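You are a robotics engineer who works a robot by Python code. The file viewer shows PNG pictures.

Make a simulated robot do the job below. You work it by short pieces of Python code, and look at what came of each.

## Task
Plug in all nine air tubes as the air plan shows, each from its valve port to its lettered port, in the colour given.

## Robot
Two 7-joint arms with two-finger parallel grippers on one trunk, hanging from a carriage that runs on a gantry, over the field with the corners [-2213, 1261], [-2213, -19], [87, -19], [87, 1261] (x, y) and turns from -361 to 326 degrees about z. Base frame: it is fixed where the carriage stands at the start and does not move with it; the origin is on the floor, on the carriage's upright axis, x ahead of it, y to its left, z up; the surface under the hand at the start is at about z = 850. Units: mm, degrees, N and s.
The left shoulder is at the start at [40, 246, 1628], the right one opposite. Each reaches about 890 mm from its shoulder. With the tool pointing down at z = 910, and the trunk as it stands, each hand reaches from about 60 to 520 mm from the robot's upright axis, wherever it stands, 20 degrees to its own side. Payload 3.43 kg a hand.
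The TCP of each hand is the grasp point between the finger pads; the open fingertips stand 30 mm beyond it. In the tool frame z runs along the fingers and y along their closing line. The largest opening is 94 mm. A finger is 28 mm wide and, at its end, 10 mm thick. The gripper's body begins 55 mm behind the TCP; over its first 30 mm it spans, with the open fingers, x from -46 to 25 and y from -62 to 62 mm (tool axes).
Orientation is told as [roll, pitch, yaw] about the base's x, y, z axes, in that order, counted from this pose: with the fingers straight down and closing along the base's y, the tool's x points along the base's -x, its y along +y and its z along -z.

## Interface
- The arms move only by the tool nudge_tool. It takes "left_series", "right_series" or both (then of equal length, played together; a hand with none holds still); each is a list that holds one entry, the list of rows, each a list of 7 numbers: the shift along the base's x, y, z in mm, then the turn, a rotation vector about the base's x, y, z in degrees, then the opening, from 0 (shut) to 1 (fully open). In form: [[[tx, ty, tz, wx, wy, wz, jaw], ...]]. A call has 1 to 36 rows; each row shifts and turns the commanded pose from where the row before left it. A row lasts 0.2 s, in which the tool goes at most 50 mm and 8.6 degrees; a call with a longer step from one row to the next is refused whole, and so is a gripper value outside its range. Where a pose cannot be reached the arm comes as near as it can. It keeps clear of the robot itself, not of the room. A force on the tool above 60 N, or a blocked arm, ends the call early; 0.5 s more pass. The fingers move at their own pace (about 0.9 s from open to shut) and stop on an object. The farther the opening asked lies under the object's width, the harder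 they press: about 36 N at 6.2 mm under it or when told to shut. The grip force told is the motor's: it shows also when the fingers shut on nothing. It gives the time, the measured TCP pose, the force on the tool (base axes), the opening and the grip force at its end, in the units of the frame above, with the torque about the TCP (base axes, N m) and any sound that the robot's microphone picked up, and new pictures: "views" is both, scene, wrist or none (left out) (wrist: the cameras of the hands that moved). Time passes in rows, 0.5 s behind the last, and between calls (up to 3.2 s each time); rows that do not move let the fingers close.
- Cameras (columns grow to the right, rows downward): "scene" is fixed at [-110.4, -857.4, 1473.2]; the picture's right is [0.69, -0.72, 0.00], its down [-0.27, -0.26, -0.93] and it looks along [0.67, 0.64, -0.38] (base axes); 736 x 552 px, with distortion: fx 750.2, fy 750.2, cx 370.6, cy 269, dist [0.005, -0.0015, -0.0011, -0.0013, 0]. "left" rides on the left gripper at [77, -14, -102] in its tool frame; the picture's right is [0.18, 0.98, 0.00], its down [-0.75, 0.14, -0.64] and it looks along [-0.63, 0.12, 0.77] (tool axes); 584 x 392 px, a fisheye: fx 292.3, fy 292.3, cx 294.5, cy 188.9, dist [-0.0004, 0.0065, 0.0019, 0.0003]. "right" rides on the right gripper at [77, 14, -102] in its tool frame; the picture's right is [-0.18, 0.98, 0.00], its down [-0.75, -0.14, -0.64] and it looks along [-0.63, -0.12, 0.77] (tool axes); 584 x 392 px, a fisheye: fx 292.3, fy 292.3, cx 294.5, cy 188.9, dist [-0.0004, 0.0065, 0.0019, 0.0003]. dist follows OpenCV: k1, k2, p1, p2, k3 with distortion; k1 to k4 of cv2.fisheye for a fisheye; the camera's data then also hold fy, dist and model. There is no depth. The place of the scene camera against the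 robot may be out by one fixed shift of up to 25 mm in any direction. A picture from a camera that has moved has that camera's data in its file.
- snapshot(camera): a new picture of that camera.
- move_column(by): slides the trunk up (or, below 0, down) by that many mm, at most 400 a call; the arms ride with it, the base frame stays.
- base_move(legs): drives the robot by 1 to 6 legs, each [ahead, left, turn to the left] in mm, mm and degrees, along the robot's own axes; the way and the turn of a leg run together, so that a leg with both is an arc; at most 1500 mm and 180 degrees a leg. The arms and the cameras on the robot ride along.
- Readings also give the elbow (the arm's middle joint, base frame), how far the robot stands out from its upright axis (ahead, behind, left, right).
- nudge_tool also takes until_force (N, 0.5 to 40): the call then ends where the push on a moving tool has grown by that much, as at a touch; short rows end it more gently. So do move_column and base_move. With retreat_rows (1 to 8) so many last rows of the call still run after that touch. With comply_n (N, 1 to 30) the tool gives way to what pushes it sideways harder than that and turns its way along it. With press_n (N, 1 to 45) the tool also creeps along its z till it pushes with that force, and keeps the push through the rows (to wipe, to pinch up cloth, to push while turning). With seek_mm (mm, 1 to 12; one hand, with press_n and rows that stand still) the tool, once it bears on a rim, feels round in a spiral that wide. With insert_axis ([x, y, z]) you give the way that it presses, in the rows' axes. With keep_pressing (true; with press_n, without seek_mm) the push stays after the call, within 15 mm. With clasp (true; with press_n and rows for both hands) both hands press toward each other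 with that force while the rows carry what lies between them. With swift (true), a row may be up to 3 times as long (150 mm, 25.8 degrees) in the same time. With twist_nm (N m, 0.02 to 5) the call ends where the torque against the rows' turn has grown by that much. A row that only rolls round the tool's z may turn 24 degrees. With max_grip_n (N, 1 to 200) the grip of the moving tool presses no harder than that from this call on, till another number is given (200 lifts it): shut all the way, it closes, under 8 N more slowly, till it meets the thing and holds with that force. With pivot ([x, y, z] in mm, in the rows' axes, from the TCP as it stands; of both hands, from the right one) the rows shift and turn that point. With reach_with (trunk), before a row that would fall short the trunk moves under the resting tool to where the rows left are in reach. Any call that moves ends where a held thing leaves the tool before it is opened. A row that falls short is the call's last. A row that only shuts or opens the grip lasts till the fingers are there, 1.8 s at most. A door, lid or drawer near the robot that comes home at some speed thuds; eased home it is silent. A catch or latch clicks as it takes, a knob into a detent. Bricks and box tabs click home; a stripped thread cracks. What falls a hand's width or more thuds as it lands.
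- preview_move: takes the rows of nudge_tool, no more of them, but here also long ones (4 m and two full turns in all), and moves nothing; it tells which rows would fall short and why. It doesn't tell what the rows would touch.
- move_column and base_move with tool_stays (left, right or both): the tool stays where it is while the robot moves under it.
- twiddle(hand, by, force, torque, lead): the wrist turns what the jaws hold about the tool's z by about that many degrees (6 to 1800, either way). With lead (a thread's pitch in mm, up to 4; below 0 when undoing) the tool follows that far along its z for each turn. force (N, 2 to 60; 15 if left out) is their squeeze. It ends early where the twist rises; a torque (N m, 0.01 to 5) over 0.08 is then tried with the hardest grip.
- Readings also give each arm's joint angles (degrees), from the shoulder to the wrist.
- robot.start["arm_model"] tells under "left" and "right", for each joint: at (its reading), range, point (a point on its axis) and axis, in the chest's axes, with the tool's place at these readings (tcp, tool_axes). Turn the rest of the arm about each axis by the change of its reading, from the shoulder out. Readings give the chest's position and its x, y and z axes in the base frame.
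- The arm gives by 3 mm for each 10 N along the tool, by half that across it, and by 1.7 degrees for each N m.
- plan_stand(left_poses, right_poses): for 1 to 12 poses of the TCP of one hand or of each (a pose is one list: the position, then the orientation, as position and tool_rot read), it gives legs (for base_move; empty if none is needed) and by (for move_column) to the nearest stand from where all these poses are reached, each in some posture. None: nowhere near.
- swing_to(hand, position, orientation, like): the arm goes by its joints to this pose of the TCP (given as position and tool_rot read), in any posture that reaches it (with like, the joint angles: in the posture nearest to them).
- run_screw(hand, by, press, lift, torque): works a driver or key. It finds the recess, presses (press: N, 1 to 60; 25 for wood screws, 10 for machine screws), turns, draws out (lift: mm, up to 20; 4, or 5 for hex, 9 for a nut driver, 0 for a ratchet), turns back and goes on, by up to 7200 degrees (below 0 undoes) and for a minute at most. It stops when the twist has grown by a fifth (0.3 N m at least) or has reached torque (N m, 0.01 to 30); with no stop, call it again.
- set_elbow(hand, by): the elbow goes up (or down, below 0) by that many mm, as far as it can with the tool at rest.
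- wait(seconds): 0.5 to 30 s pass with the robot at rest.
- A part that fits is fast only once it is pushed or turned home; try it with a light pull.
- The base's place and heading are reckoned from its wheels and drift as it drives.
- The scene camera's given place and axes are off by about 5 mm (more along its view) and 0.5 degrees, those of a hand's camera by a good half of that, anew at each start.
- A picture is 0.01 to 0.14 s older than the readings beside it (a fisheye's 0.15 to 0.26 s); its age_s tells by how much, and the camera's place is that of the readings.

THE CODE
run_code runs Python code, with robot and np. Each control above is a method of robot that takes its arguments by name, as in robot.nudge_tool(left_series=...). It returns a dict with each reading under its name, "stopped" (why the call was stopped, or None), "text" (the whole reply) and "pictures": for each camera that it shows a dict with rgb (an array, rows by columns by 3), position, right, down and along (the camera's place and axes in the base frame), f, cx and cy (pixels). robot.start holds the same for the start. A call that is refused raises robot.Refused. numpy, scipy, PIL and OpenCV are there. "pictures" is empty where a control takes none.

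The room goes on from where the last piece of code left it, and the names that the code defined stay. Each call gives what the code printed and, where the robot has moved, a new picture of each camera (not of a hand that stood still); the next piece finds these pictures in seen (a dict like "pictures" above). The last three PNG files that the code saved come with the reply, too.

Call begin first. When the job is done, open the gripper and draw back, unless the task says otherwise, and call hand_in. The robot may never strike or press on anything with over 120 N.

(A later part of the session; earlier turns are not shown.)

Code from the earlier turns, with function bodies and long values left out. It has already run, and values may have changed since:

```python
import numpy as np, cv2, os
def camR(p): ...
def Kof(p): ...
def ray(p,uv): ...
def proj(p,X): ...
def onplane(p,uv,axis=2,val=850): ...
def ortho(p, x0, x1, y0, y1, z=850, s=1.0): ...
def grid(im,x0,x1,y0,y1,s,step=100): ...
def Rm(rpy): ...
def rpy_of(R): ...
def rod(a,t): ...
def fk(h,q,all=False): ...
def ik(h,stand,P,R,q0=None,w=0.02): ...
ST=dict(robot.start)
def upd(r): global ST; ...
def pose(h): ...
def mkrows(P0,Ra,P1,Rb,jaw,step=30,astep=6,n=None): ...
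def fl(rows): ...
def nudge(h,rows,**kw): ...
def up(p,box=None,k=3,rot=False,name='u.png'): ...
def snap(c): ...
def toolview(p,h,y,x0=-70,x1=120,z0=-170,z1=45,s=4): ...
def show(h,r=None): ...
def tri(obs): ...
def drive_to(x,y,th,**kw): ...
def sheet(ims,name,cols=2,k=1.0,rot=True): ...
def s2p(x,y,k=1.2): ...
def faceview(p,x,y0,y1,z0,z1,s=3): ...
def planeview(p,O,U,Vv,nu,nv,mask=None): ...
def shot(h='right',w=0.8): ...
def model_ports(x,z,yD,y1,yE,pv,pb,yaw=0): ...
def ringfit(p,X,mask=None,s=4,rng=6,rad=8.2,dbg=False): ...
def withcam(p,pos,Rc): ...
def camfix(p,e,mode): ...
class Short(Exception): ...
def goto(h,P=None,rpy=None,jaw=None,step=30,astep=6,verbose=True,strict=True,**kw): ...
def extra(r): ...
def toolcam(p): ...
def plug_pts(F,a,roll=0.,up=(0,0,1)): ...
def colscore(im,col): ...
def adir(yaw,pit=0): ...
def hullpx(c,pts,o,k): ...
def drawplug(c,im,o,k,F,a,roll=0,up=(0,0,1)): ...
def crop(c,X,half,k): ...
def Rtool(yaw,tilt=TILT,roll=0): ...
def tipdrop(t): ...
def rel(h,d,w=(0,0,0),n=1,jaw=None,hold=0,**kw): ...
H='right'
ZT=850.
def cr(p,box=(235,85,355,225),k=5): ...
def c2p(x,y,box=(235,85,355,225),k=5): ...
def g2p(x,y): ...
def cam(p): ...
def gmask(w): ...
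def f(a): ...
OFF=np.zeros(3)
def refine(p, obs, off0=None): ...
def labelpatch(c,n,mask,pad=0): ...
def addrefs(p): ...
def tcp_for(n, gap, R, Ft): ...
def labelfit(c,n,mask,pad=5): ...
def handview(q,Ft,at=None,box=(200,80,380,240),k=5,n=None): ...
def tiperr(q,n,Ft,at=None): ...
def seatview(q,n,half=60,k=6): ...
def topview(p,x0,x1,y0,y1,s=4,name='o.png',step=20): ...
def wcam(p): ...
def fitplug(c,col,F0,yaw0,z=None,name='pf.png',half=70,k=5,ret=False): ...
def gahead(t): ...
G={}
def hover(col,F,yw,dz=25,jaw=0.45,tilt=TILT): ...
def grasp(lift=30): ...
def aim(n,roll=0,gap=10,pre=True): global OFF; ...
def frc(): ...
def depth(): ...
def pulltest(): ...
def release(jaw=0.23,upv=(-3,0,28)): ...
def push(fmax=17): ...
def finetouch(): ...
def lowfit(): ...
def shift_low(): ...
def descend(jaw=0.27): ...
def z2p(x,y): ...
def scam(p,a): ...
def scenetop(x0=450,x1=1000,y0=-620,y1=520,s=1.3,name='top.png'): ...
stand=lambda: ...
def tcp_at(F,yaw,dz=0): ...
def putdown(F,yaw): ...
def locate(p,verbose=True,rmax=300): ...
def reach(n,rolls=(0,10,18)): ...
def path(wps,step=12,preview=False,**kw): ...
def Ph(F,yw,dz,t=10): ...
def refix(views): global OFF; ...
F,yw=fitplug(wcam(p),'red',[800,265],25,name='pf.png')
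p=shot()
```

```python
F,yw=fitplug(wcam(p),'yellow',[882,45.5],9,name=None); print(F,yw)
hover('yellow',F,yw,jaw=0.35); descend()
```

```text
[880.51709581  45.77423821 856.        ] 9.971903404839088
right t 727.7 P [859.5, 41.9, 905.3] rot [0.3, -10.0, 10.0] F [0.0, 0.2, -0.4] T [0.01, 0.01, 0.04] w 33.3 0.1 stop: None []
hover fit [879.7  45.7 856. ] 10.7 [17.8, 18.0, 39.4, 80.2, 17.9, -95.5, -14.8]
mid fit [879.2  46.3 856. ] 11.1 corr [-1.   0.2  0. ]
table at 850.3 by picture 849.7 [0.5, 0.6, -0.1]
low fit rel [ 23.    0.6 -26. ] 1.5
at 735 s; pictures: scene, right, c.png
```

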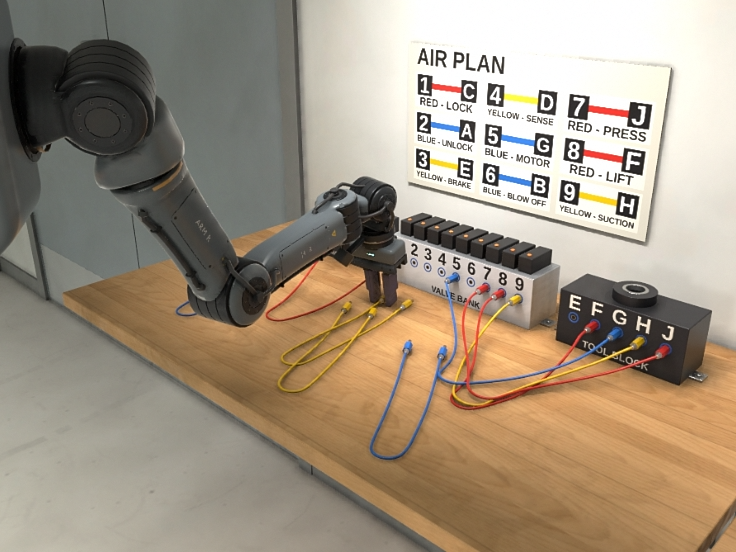

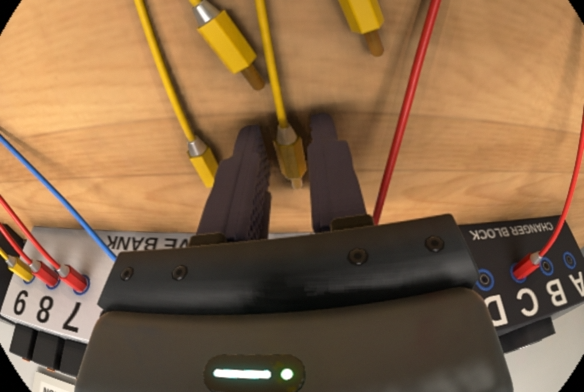

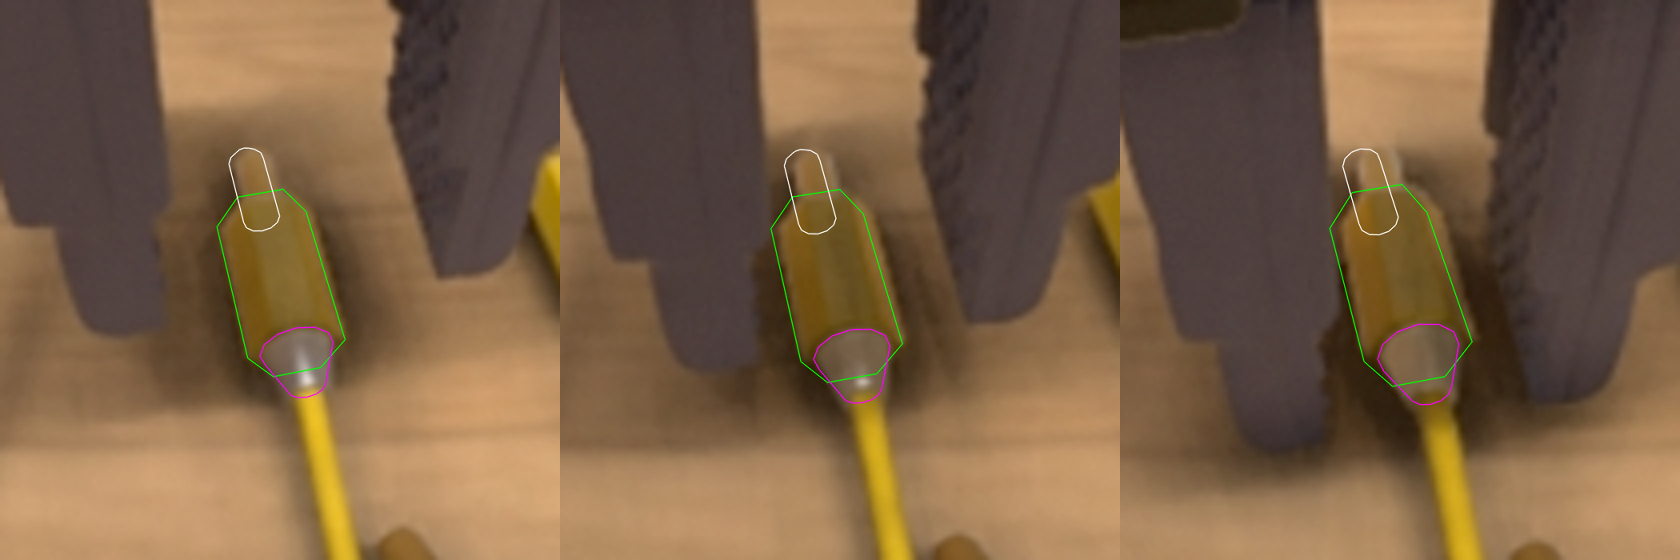

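```python
G['d'][0]-=0.4
grasp(45)
path([(tcp_at([860,45],8,105),Rtool(8,22)),(tcp_at([840,190],22,105),Rtool(22,22)),(tcp_at([890,197],3,75),Rtool(3,12,3))],step=10)
aim('D',roll=3); push(); pulltest(); release(upv=rod([1,0,0],np.radians(3))@[-3,0,29])
goto(H,np.array([800,10,950.])-OFF,Rtool(10,15),jaw=1.0,step=20); p=shot()
topview(p,720,940,-130,150); scenetop()
```

```text
grip 12.6 35.9
right t 737.1 P [857.3, 41.9, 926.7] rot [-0.3, -10.2, 10.8] F [-0.1, 1.4, -1.4] T [0.0, 0.01, 0.03] w 12.6 36.1 stop: None []
right t 744.0 P [867.5, 196.3, 956.9] rot [3.2, -11.7, 2.7] F [0.2, 0.6, -0.1] T [-0.02, 0.01, 0.02] w 12.6 36.1 stop: None []
locate [-1.36  0.84 -0.56  0.01 -0.01  0.02] oA:0.1 LA:0.1 oB:0.1 LB:0.1 fC:0.2 f1:0.5 o2:0.1 L2:0.1 o3:0.1 L3:0.1 o4:0.2 L4:0.1
 tip [-11.5    0.2   -1.71] dw [0.  0.  0.1] [0.5, -0.8, -1.2]
 tip [-3.29 -0.31 -0.3 ] dw [0. 0. 0.] [0.5, -0.3, -0.4]
1.0:[0.1, -0.8, 0.4] | 2.5:[-1.5, -0.4, 0.3] | 4.0:[-2.2, -0.3, 0.2] | 5.5:[-2.5, 0.4, 2.5] | 7.0:[-2.7, 0.2, 1.7] | 8.5:[-4.1, -0.4, 2.4] | 10.0:[-6.3, -1.2, 2.9] | 11.5:[-8.1, -1.1, 4.1] | 13.0:[-10.8, -0.9, 2.8] | 14.5:[-12.9, -1.2, 5.2] | 16.0:[-9.1, -1.8, 2.1] | 17.5:[-8.8, -0.7, 1.9]['heard: snap'] | 19.0:[-13.3, -1.3, 4.3] | 20.5:[-18.1, -2.1, 8.1]
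snap True depth [ 1.323e+01  1.000e-02 -3.500e-01]
pull [ 5.2  1.2 -4.3] depth [13.15 -0.04 -0.19]
rest [-1.7 -0.1 -2.5]
open force [-0.2  0.   0.1]
right t 776.3 P [800.7, 11.7, 950.8] rot [0.0, -15.4, 10.1] F [0.0, 0.7, 0.5] T [0.01, -0.04, 0.04] w 93.9 0.0 stop: None []
at 777 s; pictures: scene, right, s.png, o.png, top.png
```

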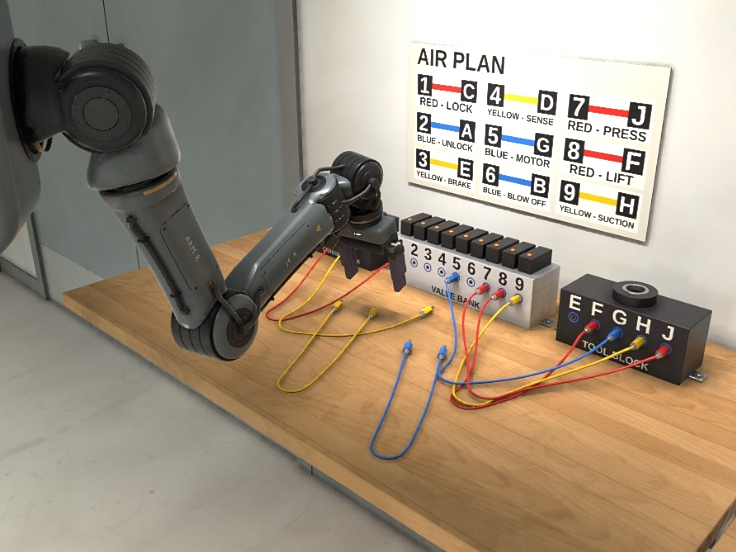

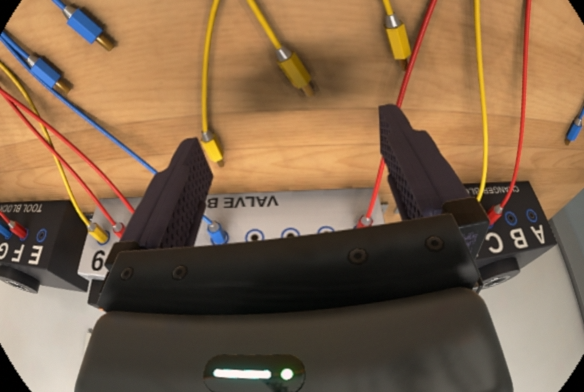

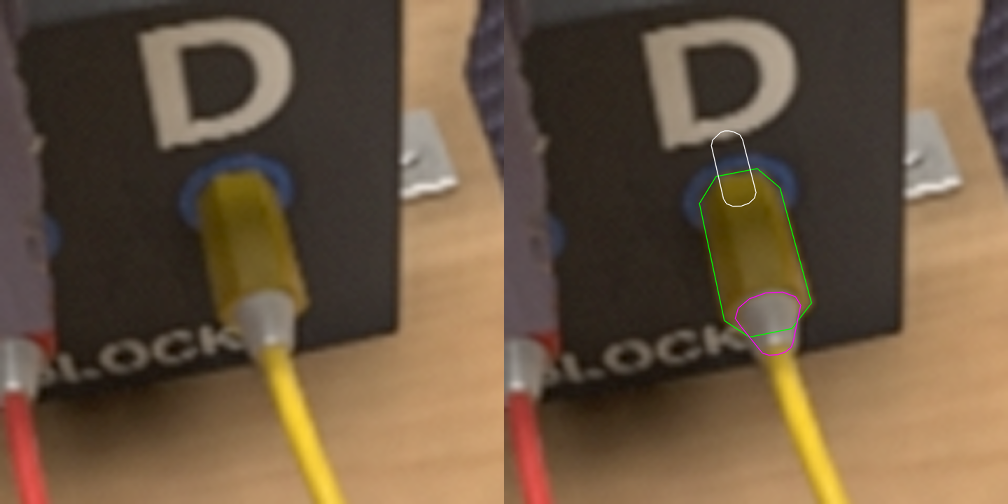

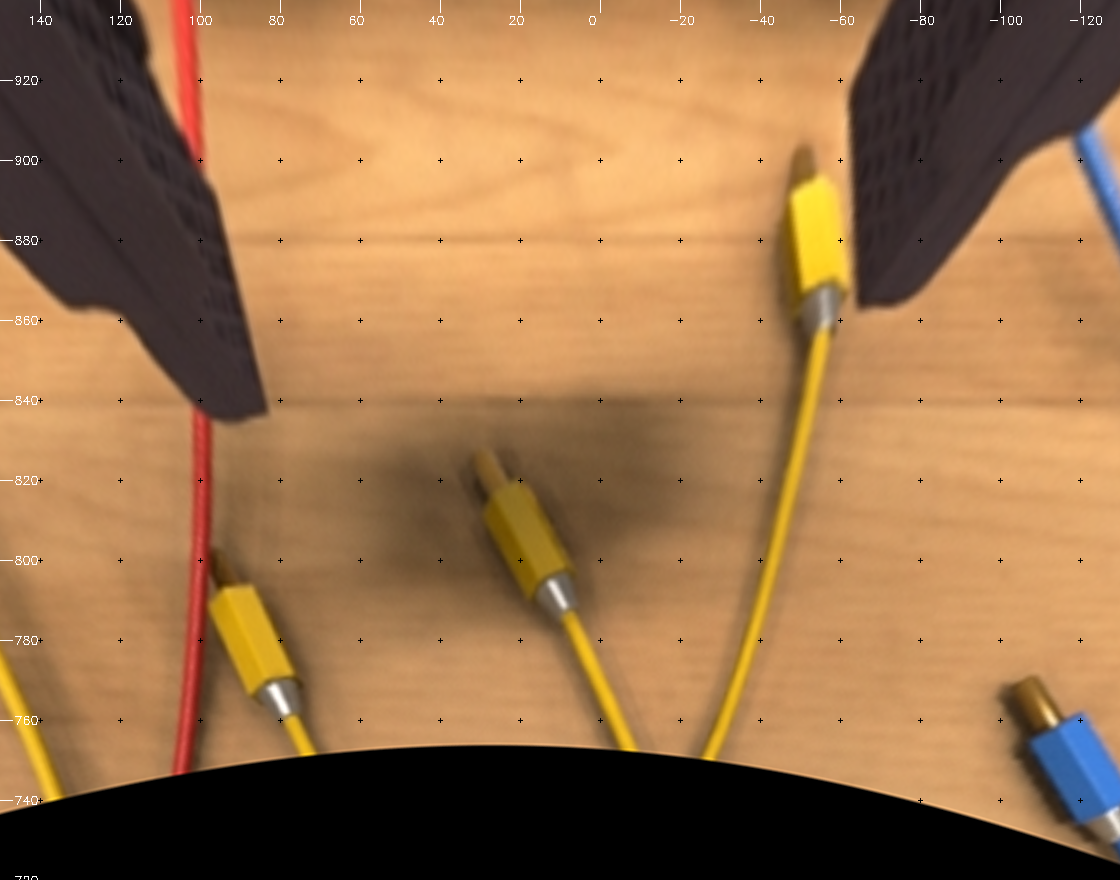

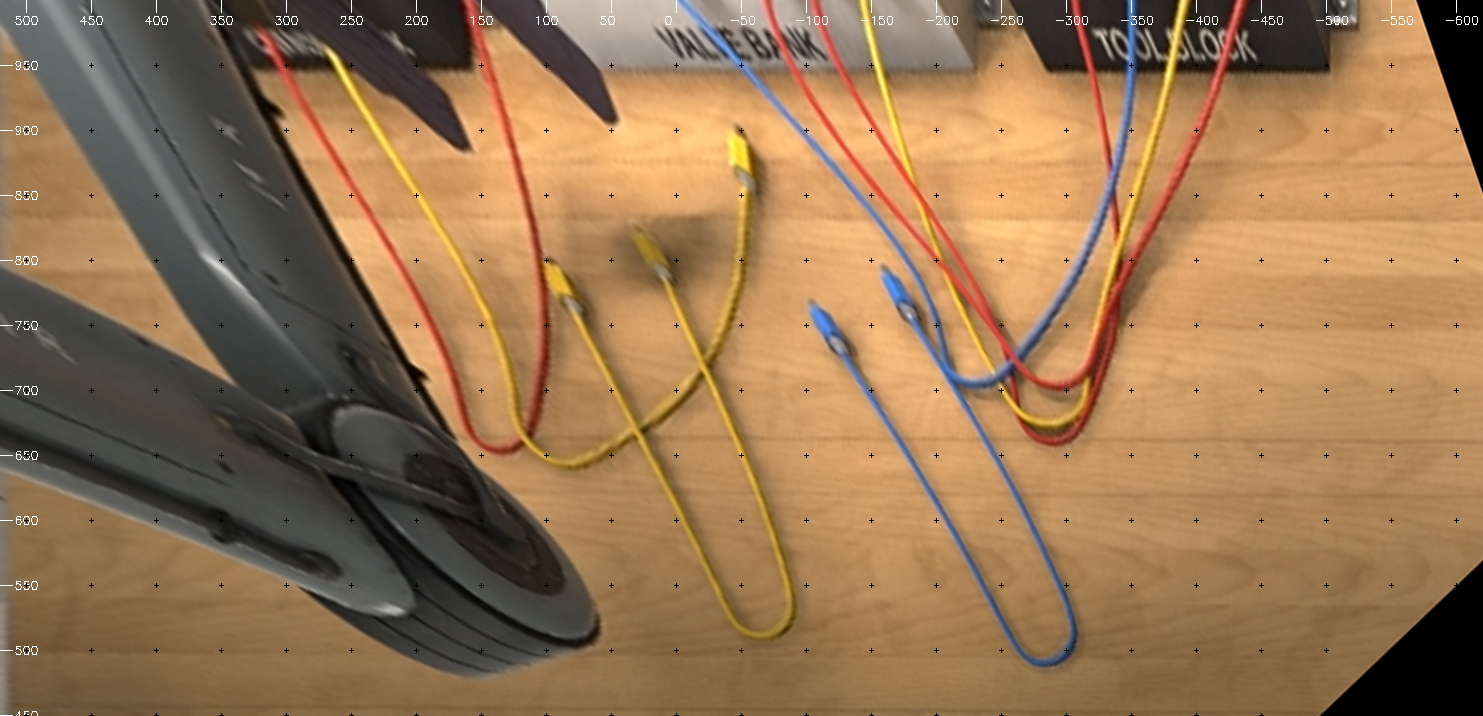

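```python
goto(H,np.array([850,-50,940.])-OFF,Rtool(8,13),jaw=0.5,step=20); p=shot()
F,yw=fitplug(wcam(p),'yellow',[890,-52],8,name=None); print(F,yw)
hover('yellow',F,yw,jaw=0.3); descend()
```

```text
right t 778.3 P [850.0, -51.8, 939.4] rot [0.5, -13.1, 8.2] F [0.0, 0.4, 0.6] T [-0.01, 0.0, 0.02] w 47.4 0.1 stop: None []
[888.02352725 -51.2708519  856.        ] 8.329887581697403
right t 780.2 P [866.1, -52.7, 907.5] rot [-0.3, -9.9, 8.4] F [0.5, 0.8, -0.5] T [0.0, -0.01, 0.01] w 28.5 0.1 stop: None []
hover fit [888.9 -50.5 856. ] 8.6 [14.9, 20.3, 51.0, 80.4, 14.8, -95.8, -21.4]
mid fit [888.3 -50.7 856. ] 9.2 corr [-1.4  0.4  0. ]
locate: too few ['oE']
table at 850.6 by picture None [-0.6, -0.2, 0.6]
low fit rel [ 21.9  -0.2 -26. ] 0.5
at 787 s; pictures: scene, right, c.png
```

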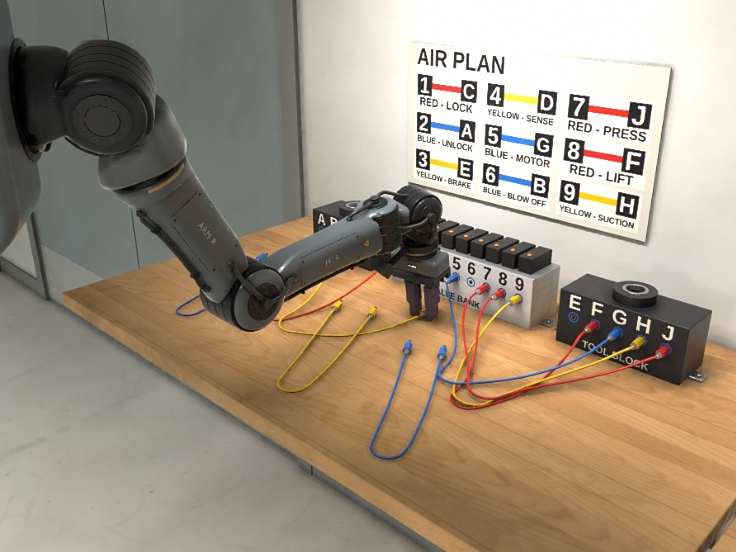

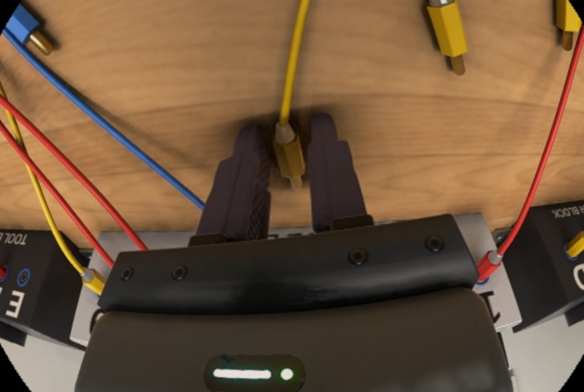

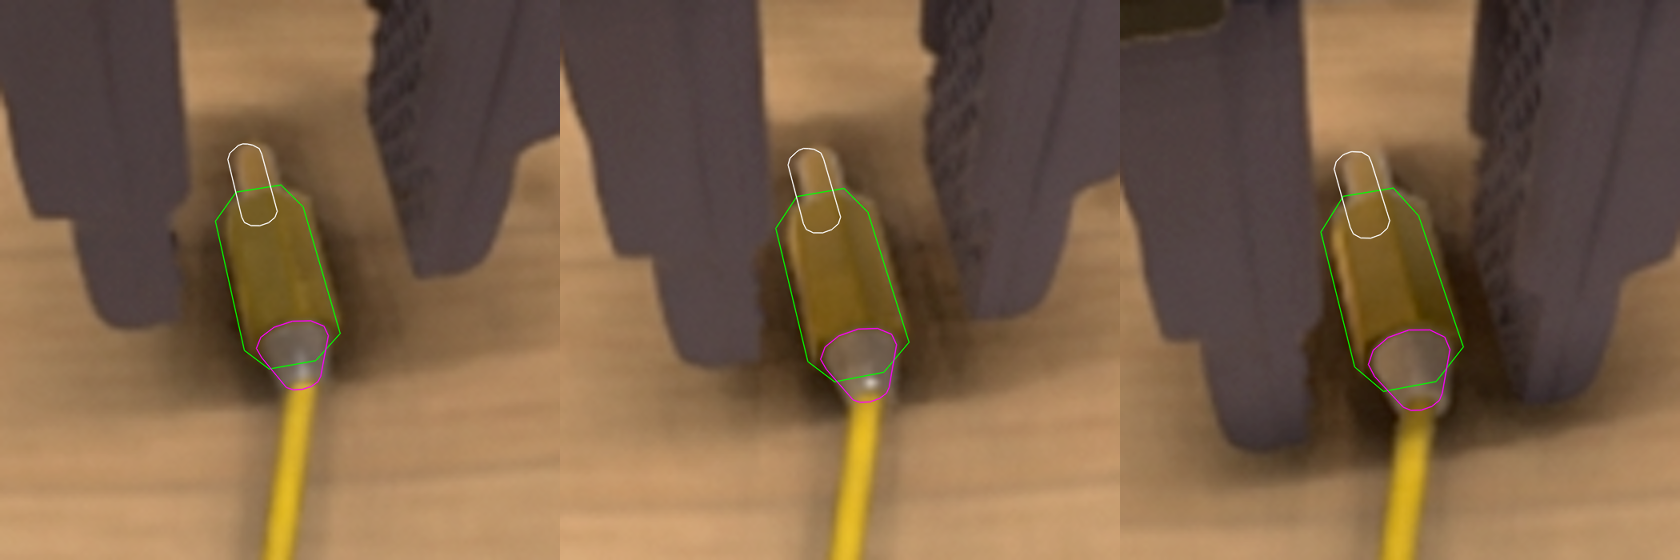

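```python
rel(H,[-8,0,45],n=5)
path([(np.array([820,-100,960.])-OFF,Rtool(15,16)),(np.array([748,-172,932.])-OFF,Rtool(24,14))],step=20)
rel(H,[0,0,0],jaw=0.8); p=shot(); print(ST['right_joint angles'])
topview(p,680,860,-270,-60,s=5)
F,yw=fitplug(wcam(p),'blue',[783,-166],25,name='pf.png'); print(F,yw)
```

```text
right t 790.9 P [749.2, -172.0, 930.9] rot [-0.3, -14.0, 24.2] F [0.5, 0.1, 0.3] T [-0.01, -0.02, 0.0] w 25.3 0.0 stop: None []
[10.5, 6.6, 78.5, 106.1, 4.6, -105.1, -52.4]
[ 784.59447517 -168.90064565  856.        ] 28.881517300293314
at 793 s; pictures: scene, right, o.png, pf.png
```

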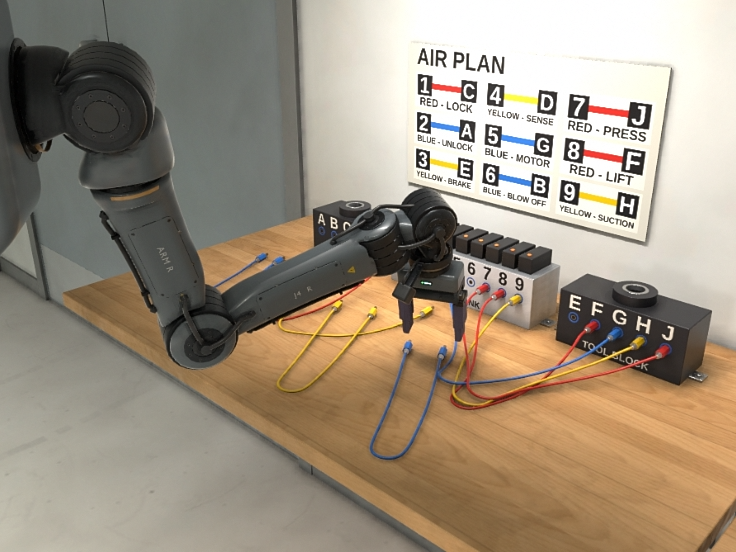

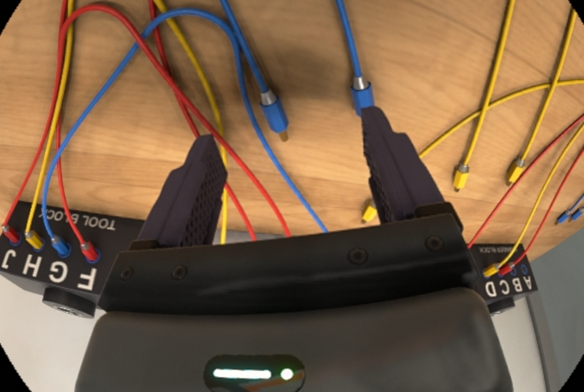

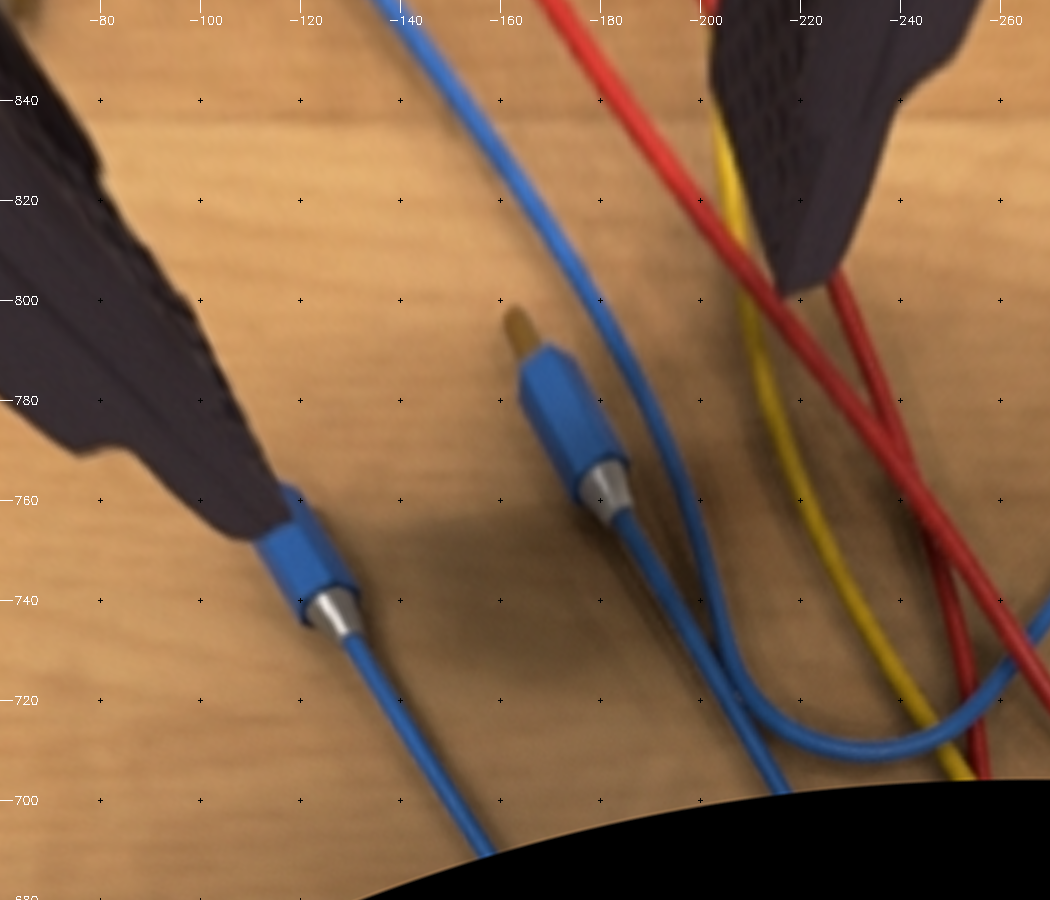

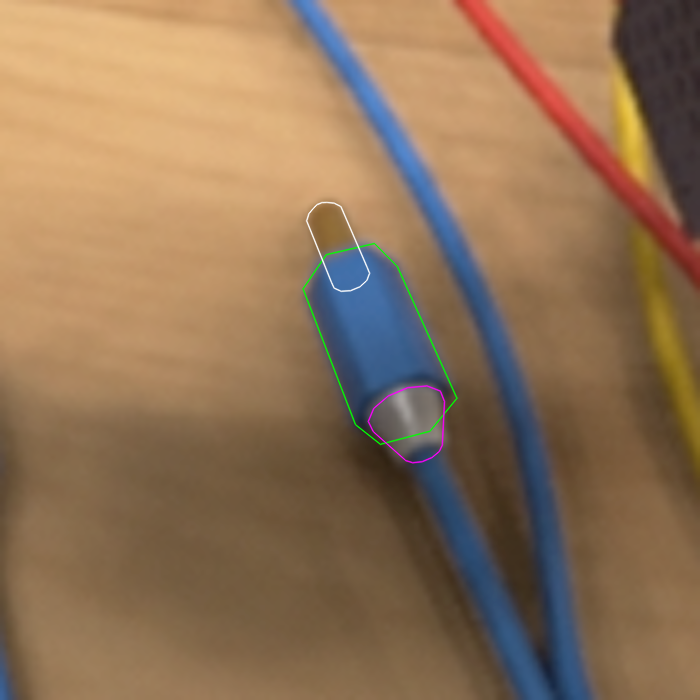

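```python
a=adir(yw); nL=np.array([-a[1],a[0],0])
P=F+27*a+19*nL; P[2]=ZT+tipdrop(10)+25
goto(H,P-OFF,Rtool(yw),jaw=0.25,step=12); p=shot(); up(p,(150,30,450,250),4,True,'u.png')
```

```text
right t 794.5 P [799.3, -138.7, 906.7] rot [0.1, -10.1, 29.0] F [-0.6, 0.1, -0.6] T [0.02, 0.01, -0.01] w 23.2 0.1 stop: None []
at 795 s; pictures: scene, right, u.png
```

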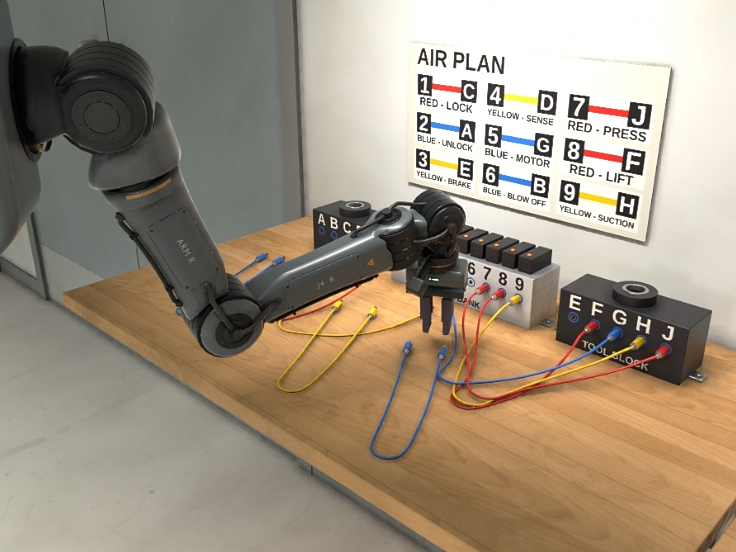

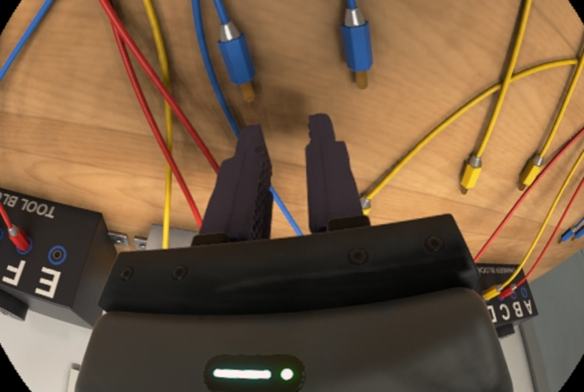

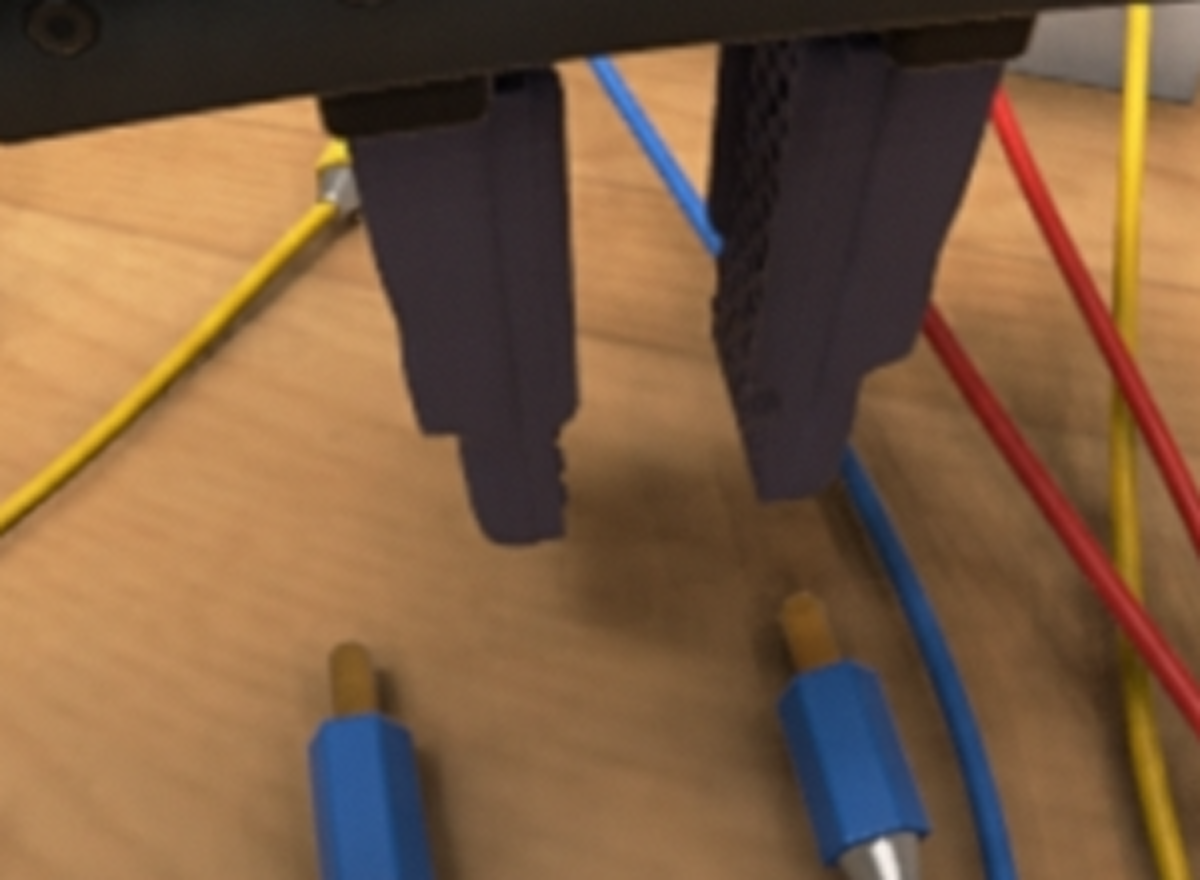

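```python
rel(H,3*nL+[0,0,-17],n=3); r=rel(H,[0,0,-11],n=9,until_force=3); show(H)
assert r['stopped'] and ST['right_position'][2]<884.5
rel(H,[0,0,1.0])
r=rel(H,-37*nL,n=10,until_force=4); show(H)
rel(H,15*nL,n=4); p=shot(); up(p,(150,30,450,250),4,True,'u.png')
F2,yw2=fitplug(wcam(p),'blue',F,yw,name=None); print(F2,yw2,rod([0,0,1],-np.radians(yw))@(F2-p['P']-OFF))
```

```text
right t 798.6 P [798.1, -136.3, 882.6] rot [0.2, -10.1, 29.0] F [-0.4, 0.2, 0.2] T [-0.03, 0.0, 0.0] w 23.2 0.0 stop: stopped in row 9 (right hand): the force on the tool changed by as much as was asked; the commanded pose now lies on the row's line, as far along as the tool got ["stopped in row 9 (right hand): the force on the tool changed by as much as was asked; the commanded pose now lies on the row's line, as far along as the tool got"]
right t 801.5 P [814.5, -168.6, 883.9] rot [0.2, -10.2, 29.0] F [-0.1, 0.5, 0.0] T [0.0, 0.01, 0.01] w 23.2 0.1 stop: None []
[ 784.5578086  -168.77572334  856.        ] 28.108596496195613 [-27.01210642  -0.10260936 -26.47248959]
at 804 s; pictures: scene, right, u.png
```

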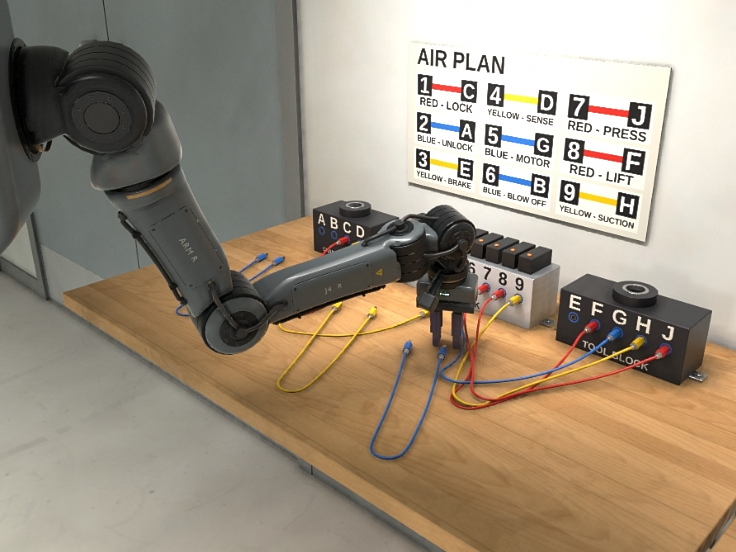

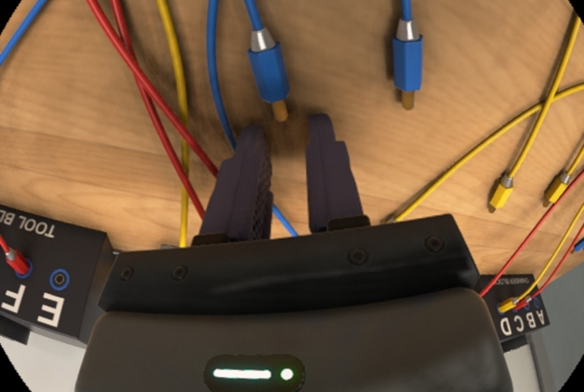

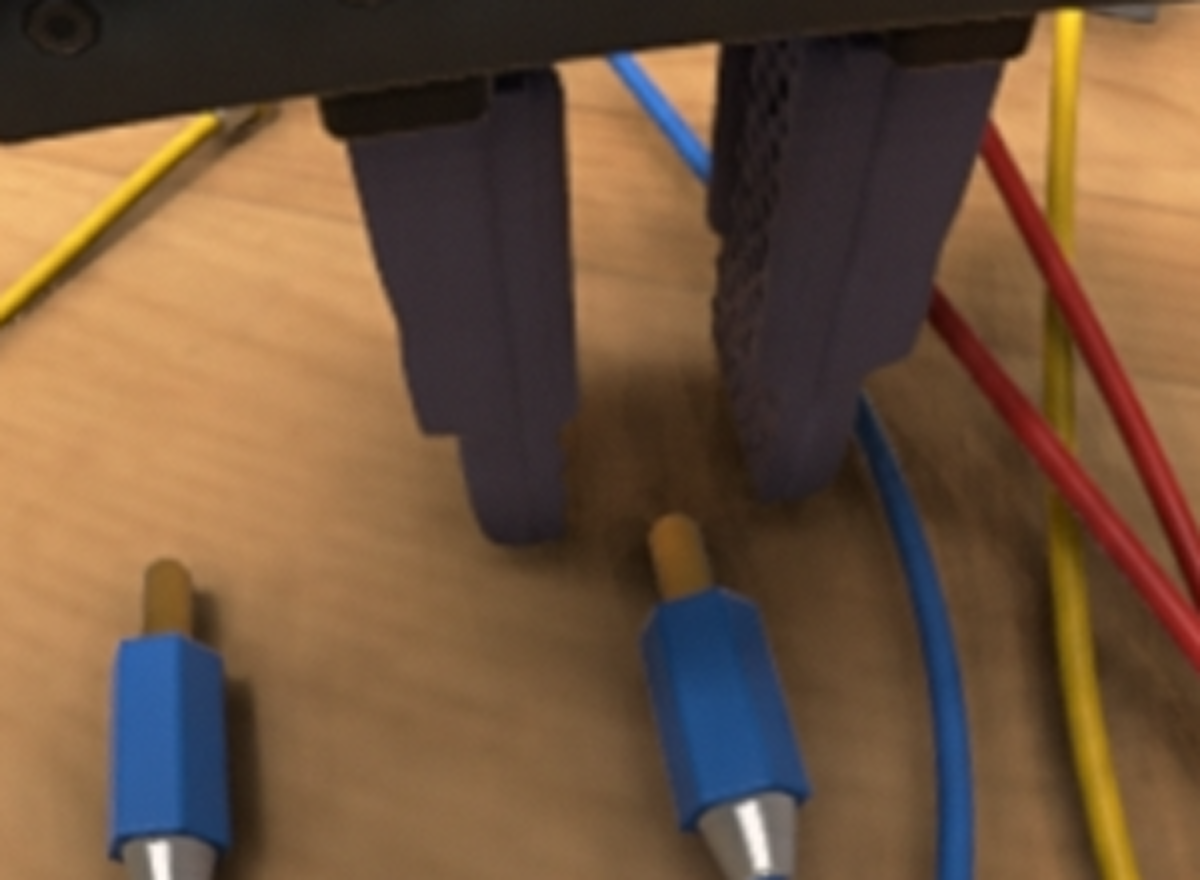

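```python
G.update(col='blue',F=F2,yw=yw,tilt=10.,ims=[])
r=rel(H,-(27.0+gahead(10))*a,n=12,until_force=4); show(H)
r=rel(H,[0,0,-4],n=5,until_force=3); lowfit(); shift_low()
up(G['pl'],(150,30,450,250),4,True,'u.png')
```

```text
right t 806.3 P [765.3, -179.2, 883.4] rot [0.2, -10.2, 29.0] F [0.9, 1.1, -0.2] T [0.01, 0.0, 0.03] w 23.2 0.2 stop: None []
table at 850.2 by picture 849.5 [-0.2, 0.4, 1.2]
low fit rel [ 22.4   2.2 -26. ] 1.8
table at 851.1 by picture 849.6 [0.7, -0.7, -0.6]
low fit rel [ 21.2  -0.3 -26. ] 1.9
at 812 s; pictures: scene, right, c.png, u.png
```

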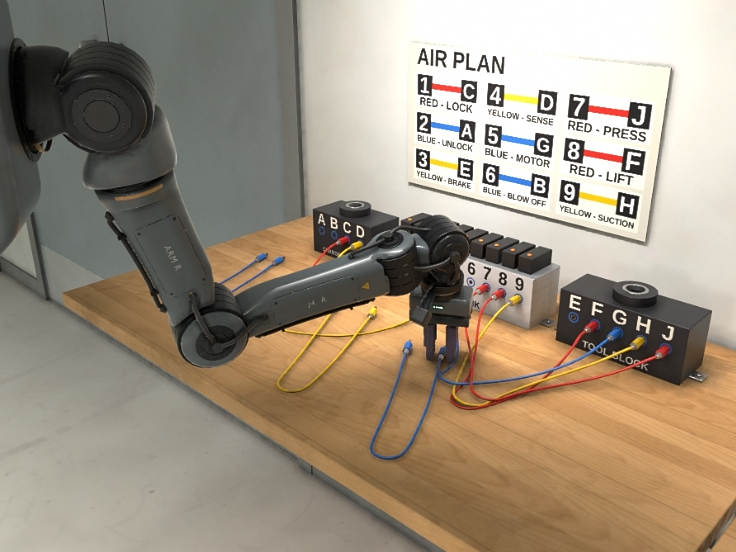

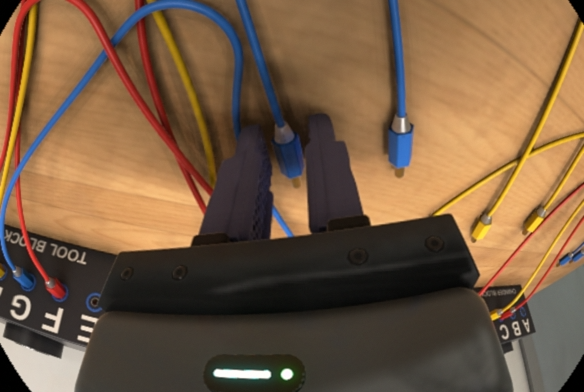

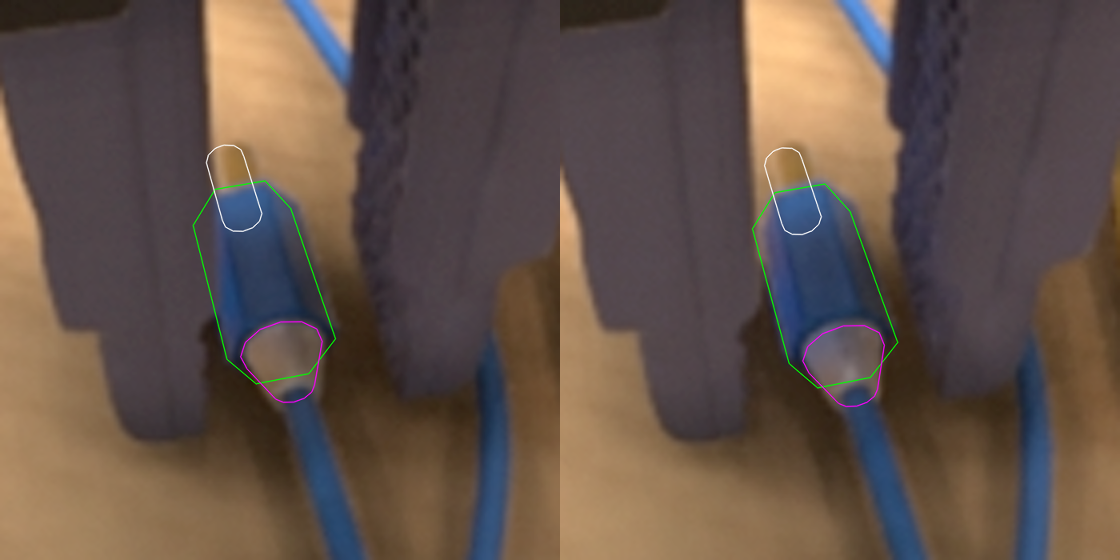

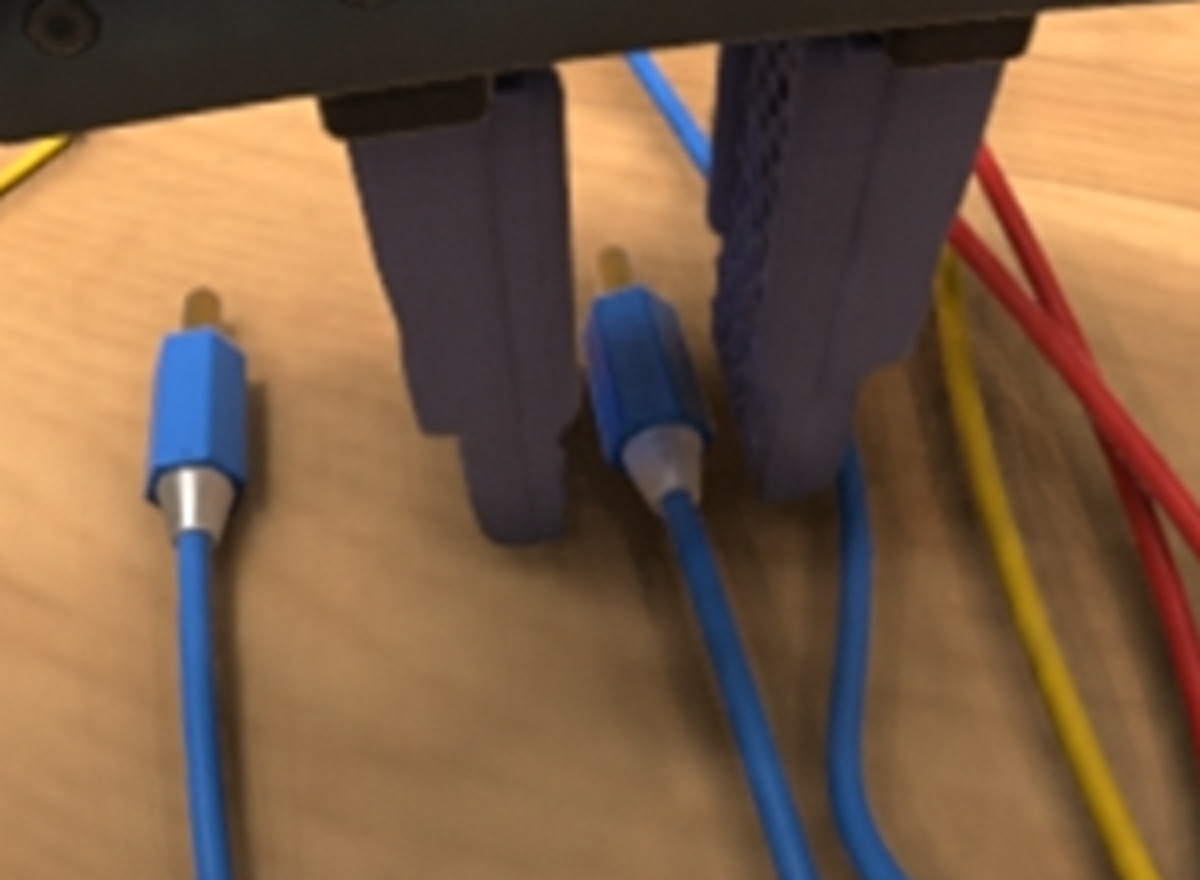

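```python
G['d'][0]+=0.4
grasp(40)
path([(tcp_at([830,-135],15,65),Rtool(15,14)),(tcp_at([900,-95],0,75),Rtool(0,11))],step=8)
aim('6'); push(); pulltest(); release(); scenetop()
```

```text
grip 11.8 35.8
right t 814.4 P [764.4, -176.8, 921.5] rot [0.2, -10.2, 29.0] F [-0.2, 0.1, -1.2] T [0.02, 0.0, -0.06] w 11.8 36.1 stop: None []
right t 819.5 P [878.0, -95.5, 957.3] rot [0.2, -10.9, -0.1] F [-0.7, 0.1, 0.1] T [-0.01, 0.0, 0.0] w 11.8 36.1 stop: None []
locate [ 0.69  0.83 -0.39  0.04 -0.01  0.02] f1:0.6 L1:0.2 o2:0.1 L2:0.1 o3:0.1 L3:0.1 o4:0.1 L4:0.1 f8:0.3 f9:0.4 L9:0.3 oE:0.1 LE:0.1
 tip [-9.62 -0.35  1.34] dw [-0.2  0.2 -0.2] [0.4, 0.0, 0.0]
 tip [-4.26  0.02 -0.62] dw [-0.2  0.2 -0.2] [-0.7, 0.6, 0.0]
 tip [-4.28 -0.01  0.29] dw [-0.2  0.2 -0.2] [-0.5, 0.5, -0.1]
1.0:[-0.6, -0.1, -0.5] | 2.5:[-1.5, 0.3, -0.6] | 4.0:[-2.3, -0.1, -1.9] | 5.5:[-5.0, 0.1, -0.7] | 7.0:[-2.2, -0.7, -1.9] | 8.5:[-5.1, 0.2, 1.3] | 10.0:[-7.2, 0.2, 2.0] | 11.5:[-9.2, -0.3, 2.5] | 13.0:[-10.4, 0.6, 5.3] | 14.5:[-7.9, -0.3, 2.8] | 16.0:[-10.1, 1.1, 3.2]['heard: snap'] | 17.5:[-12.9, 0.6, 3.7] | 19.0:[-13.7, 0.9, 5.5] | 20.5:[-18.0, -0.1, 6.4]
snap True depth [13.81  0.05 -0.44]
pull [ 7.1 -0.7 -4.2] depth [13.68  0.07 -0.21]
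rest [ 3.7 -0.3 -1.9]
open force [-0.1 -0.2 -0.4]
at 852 s; pictures: scene, right, h.png, s.png, top.png
```

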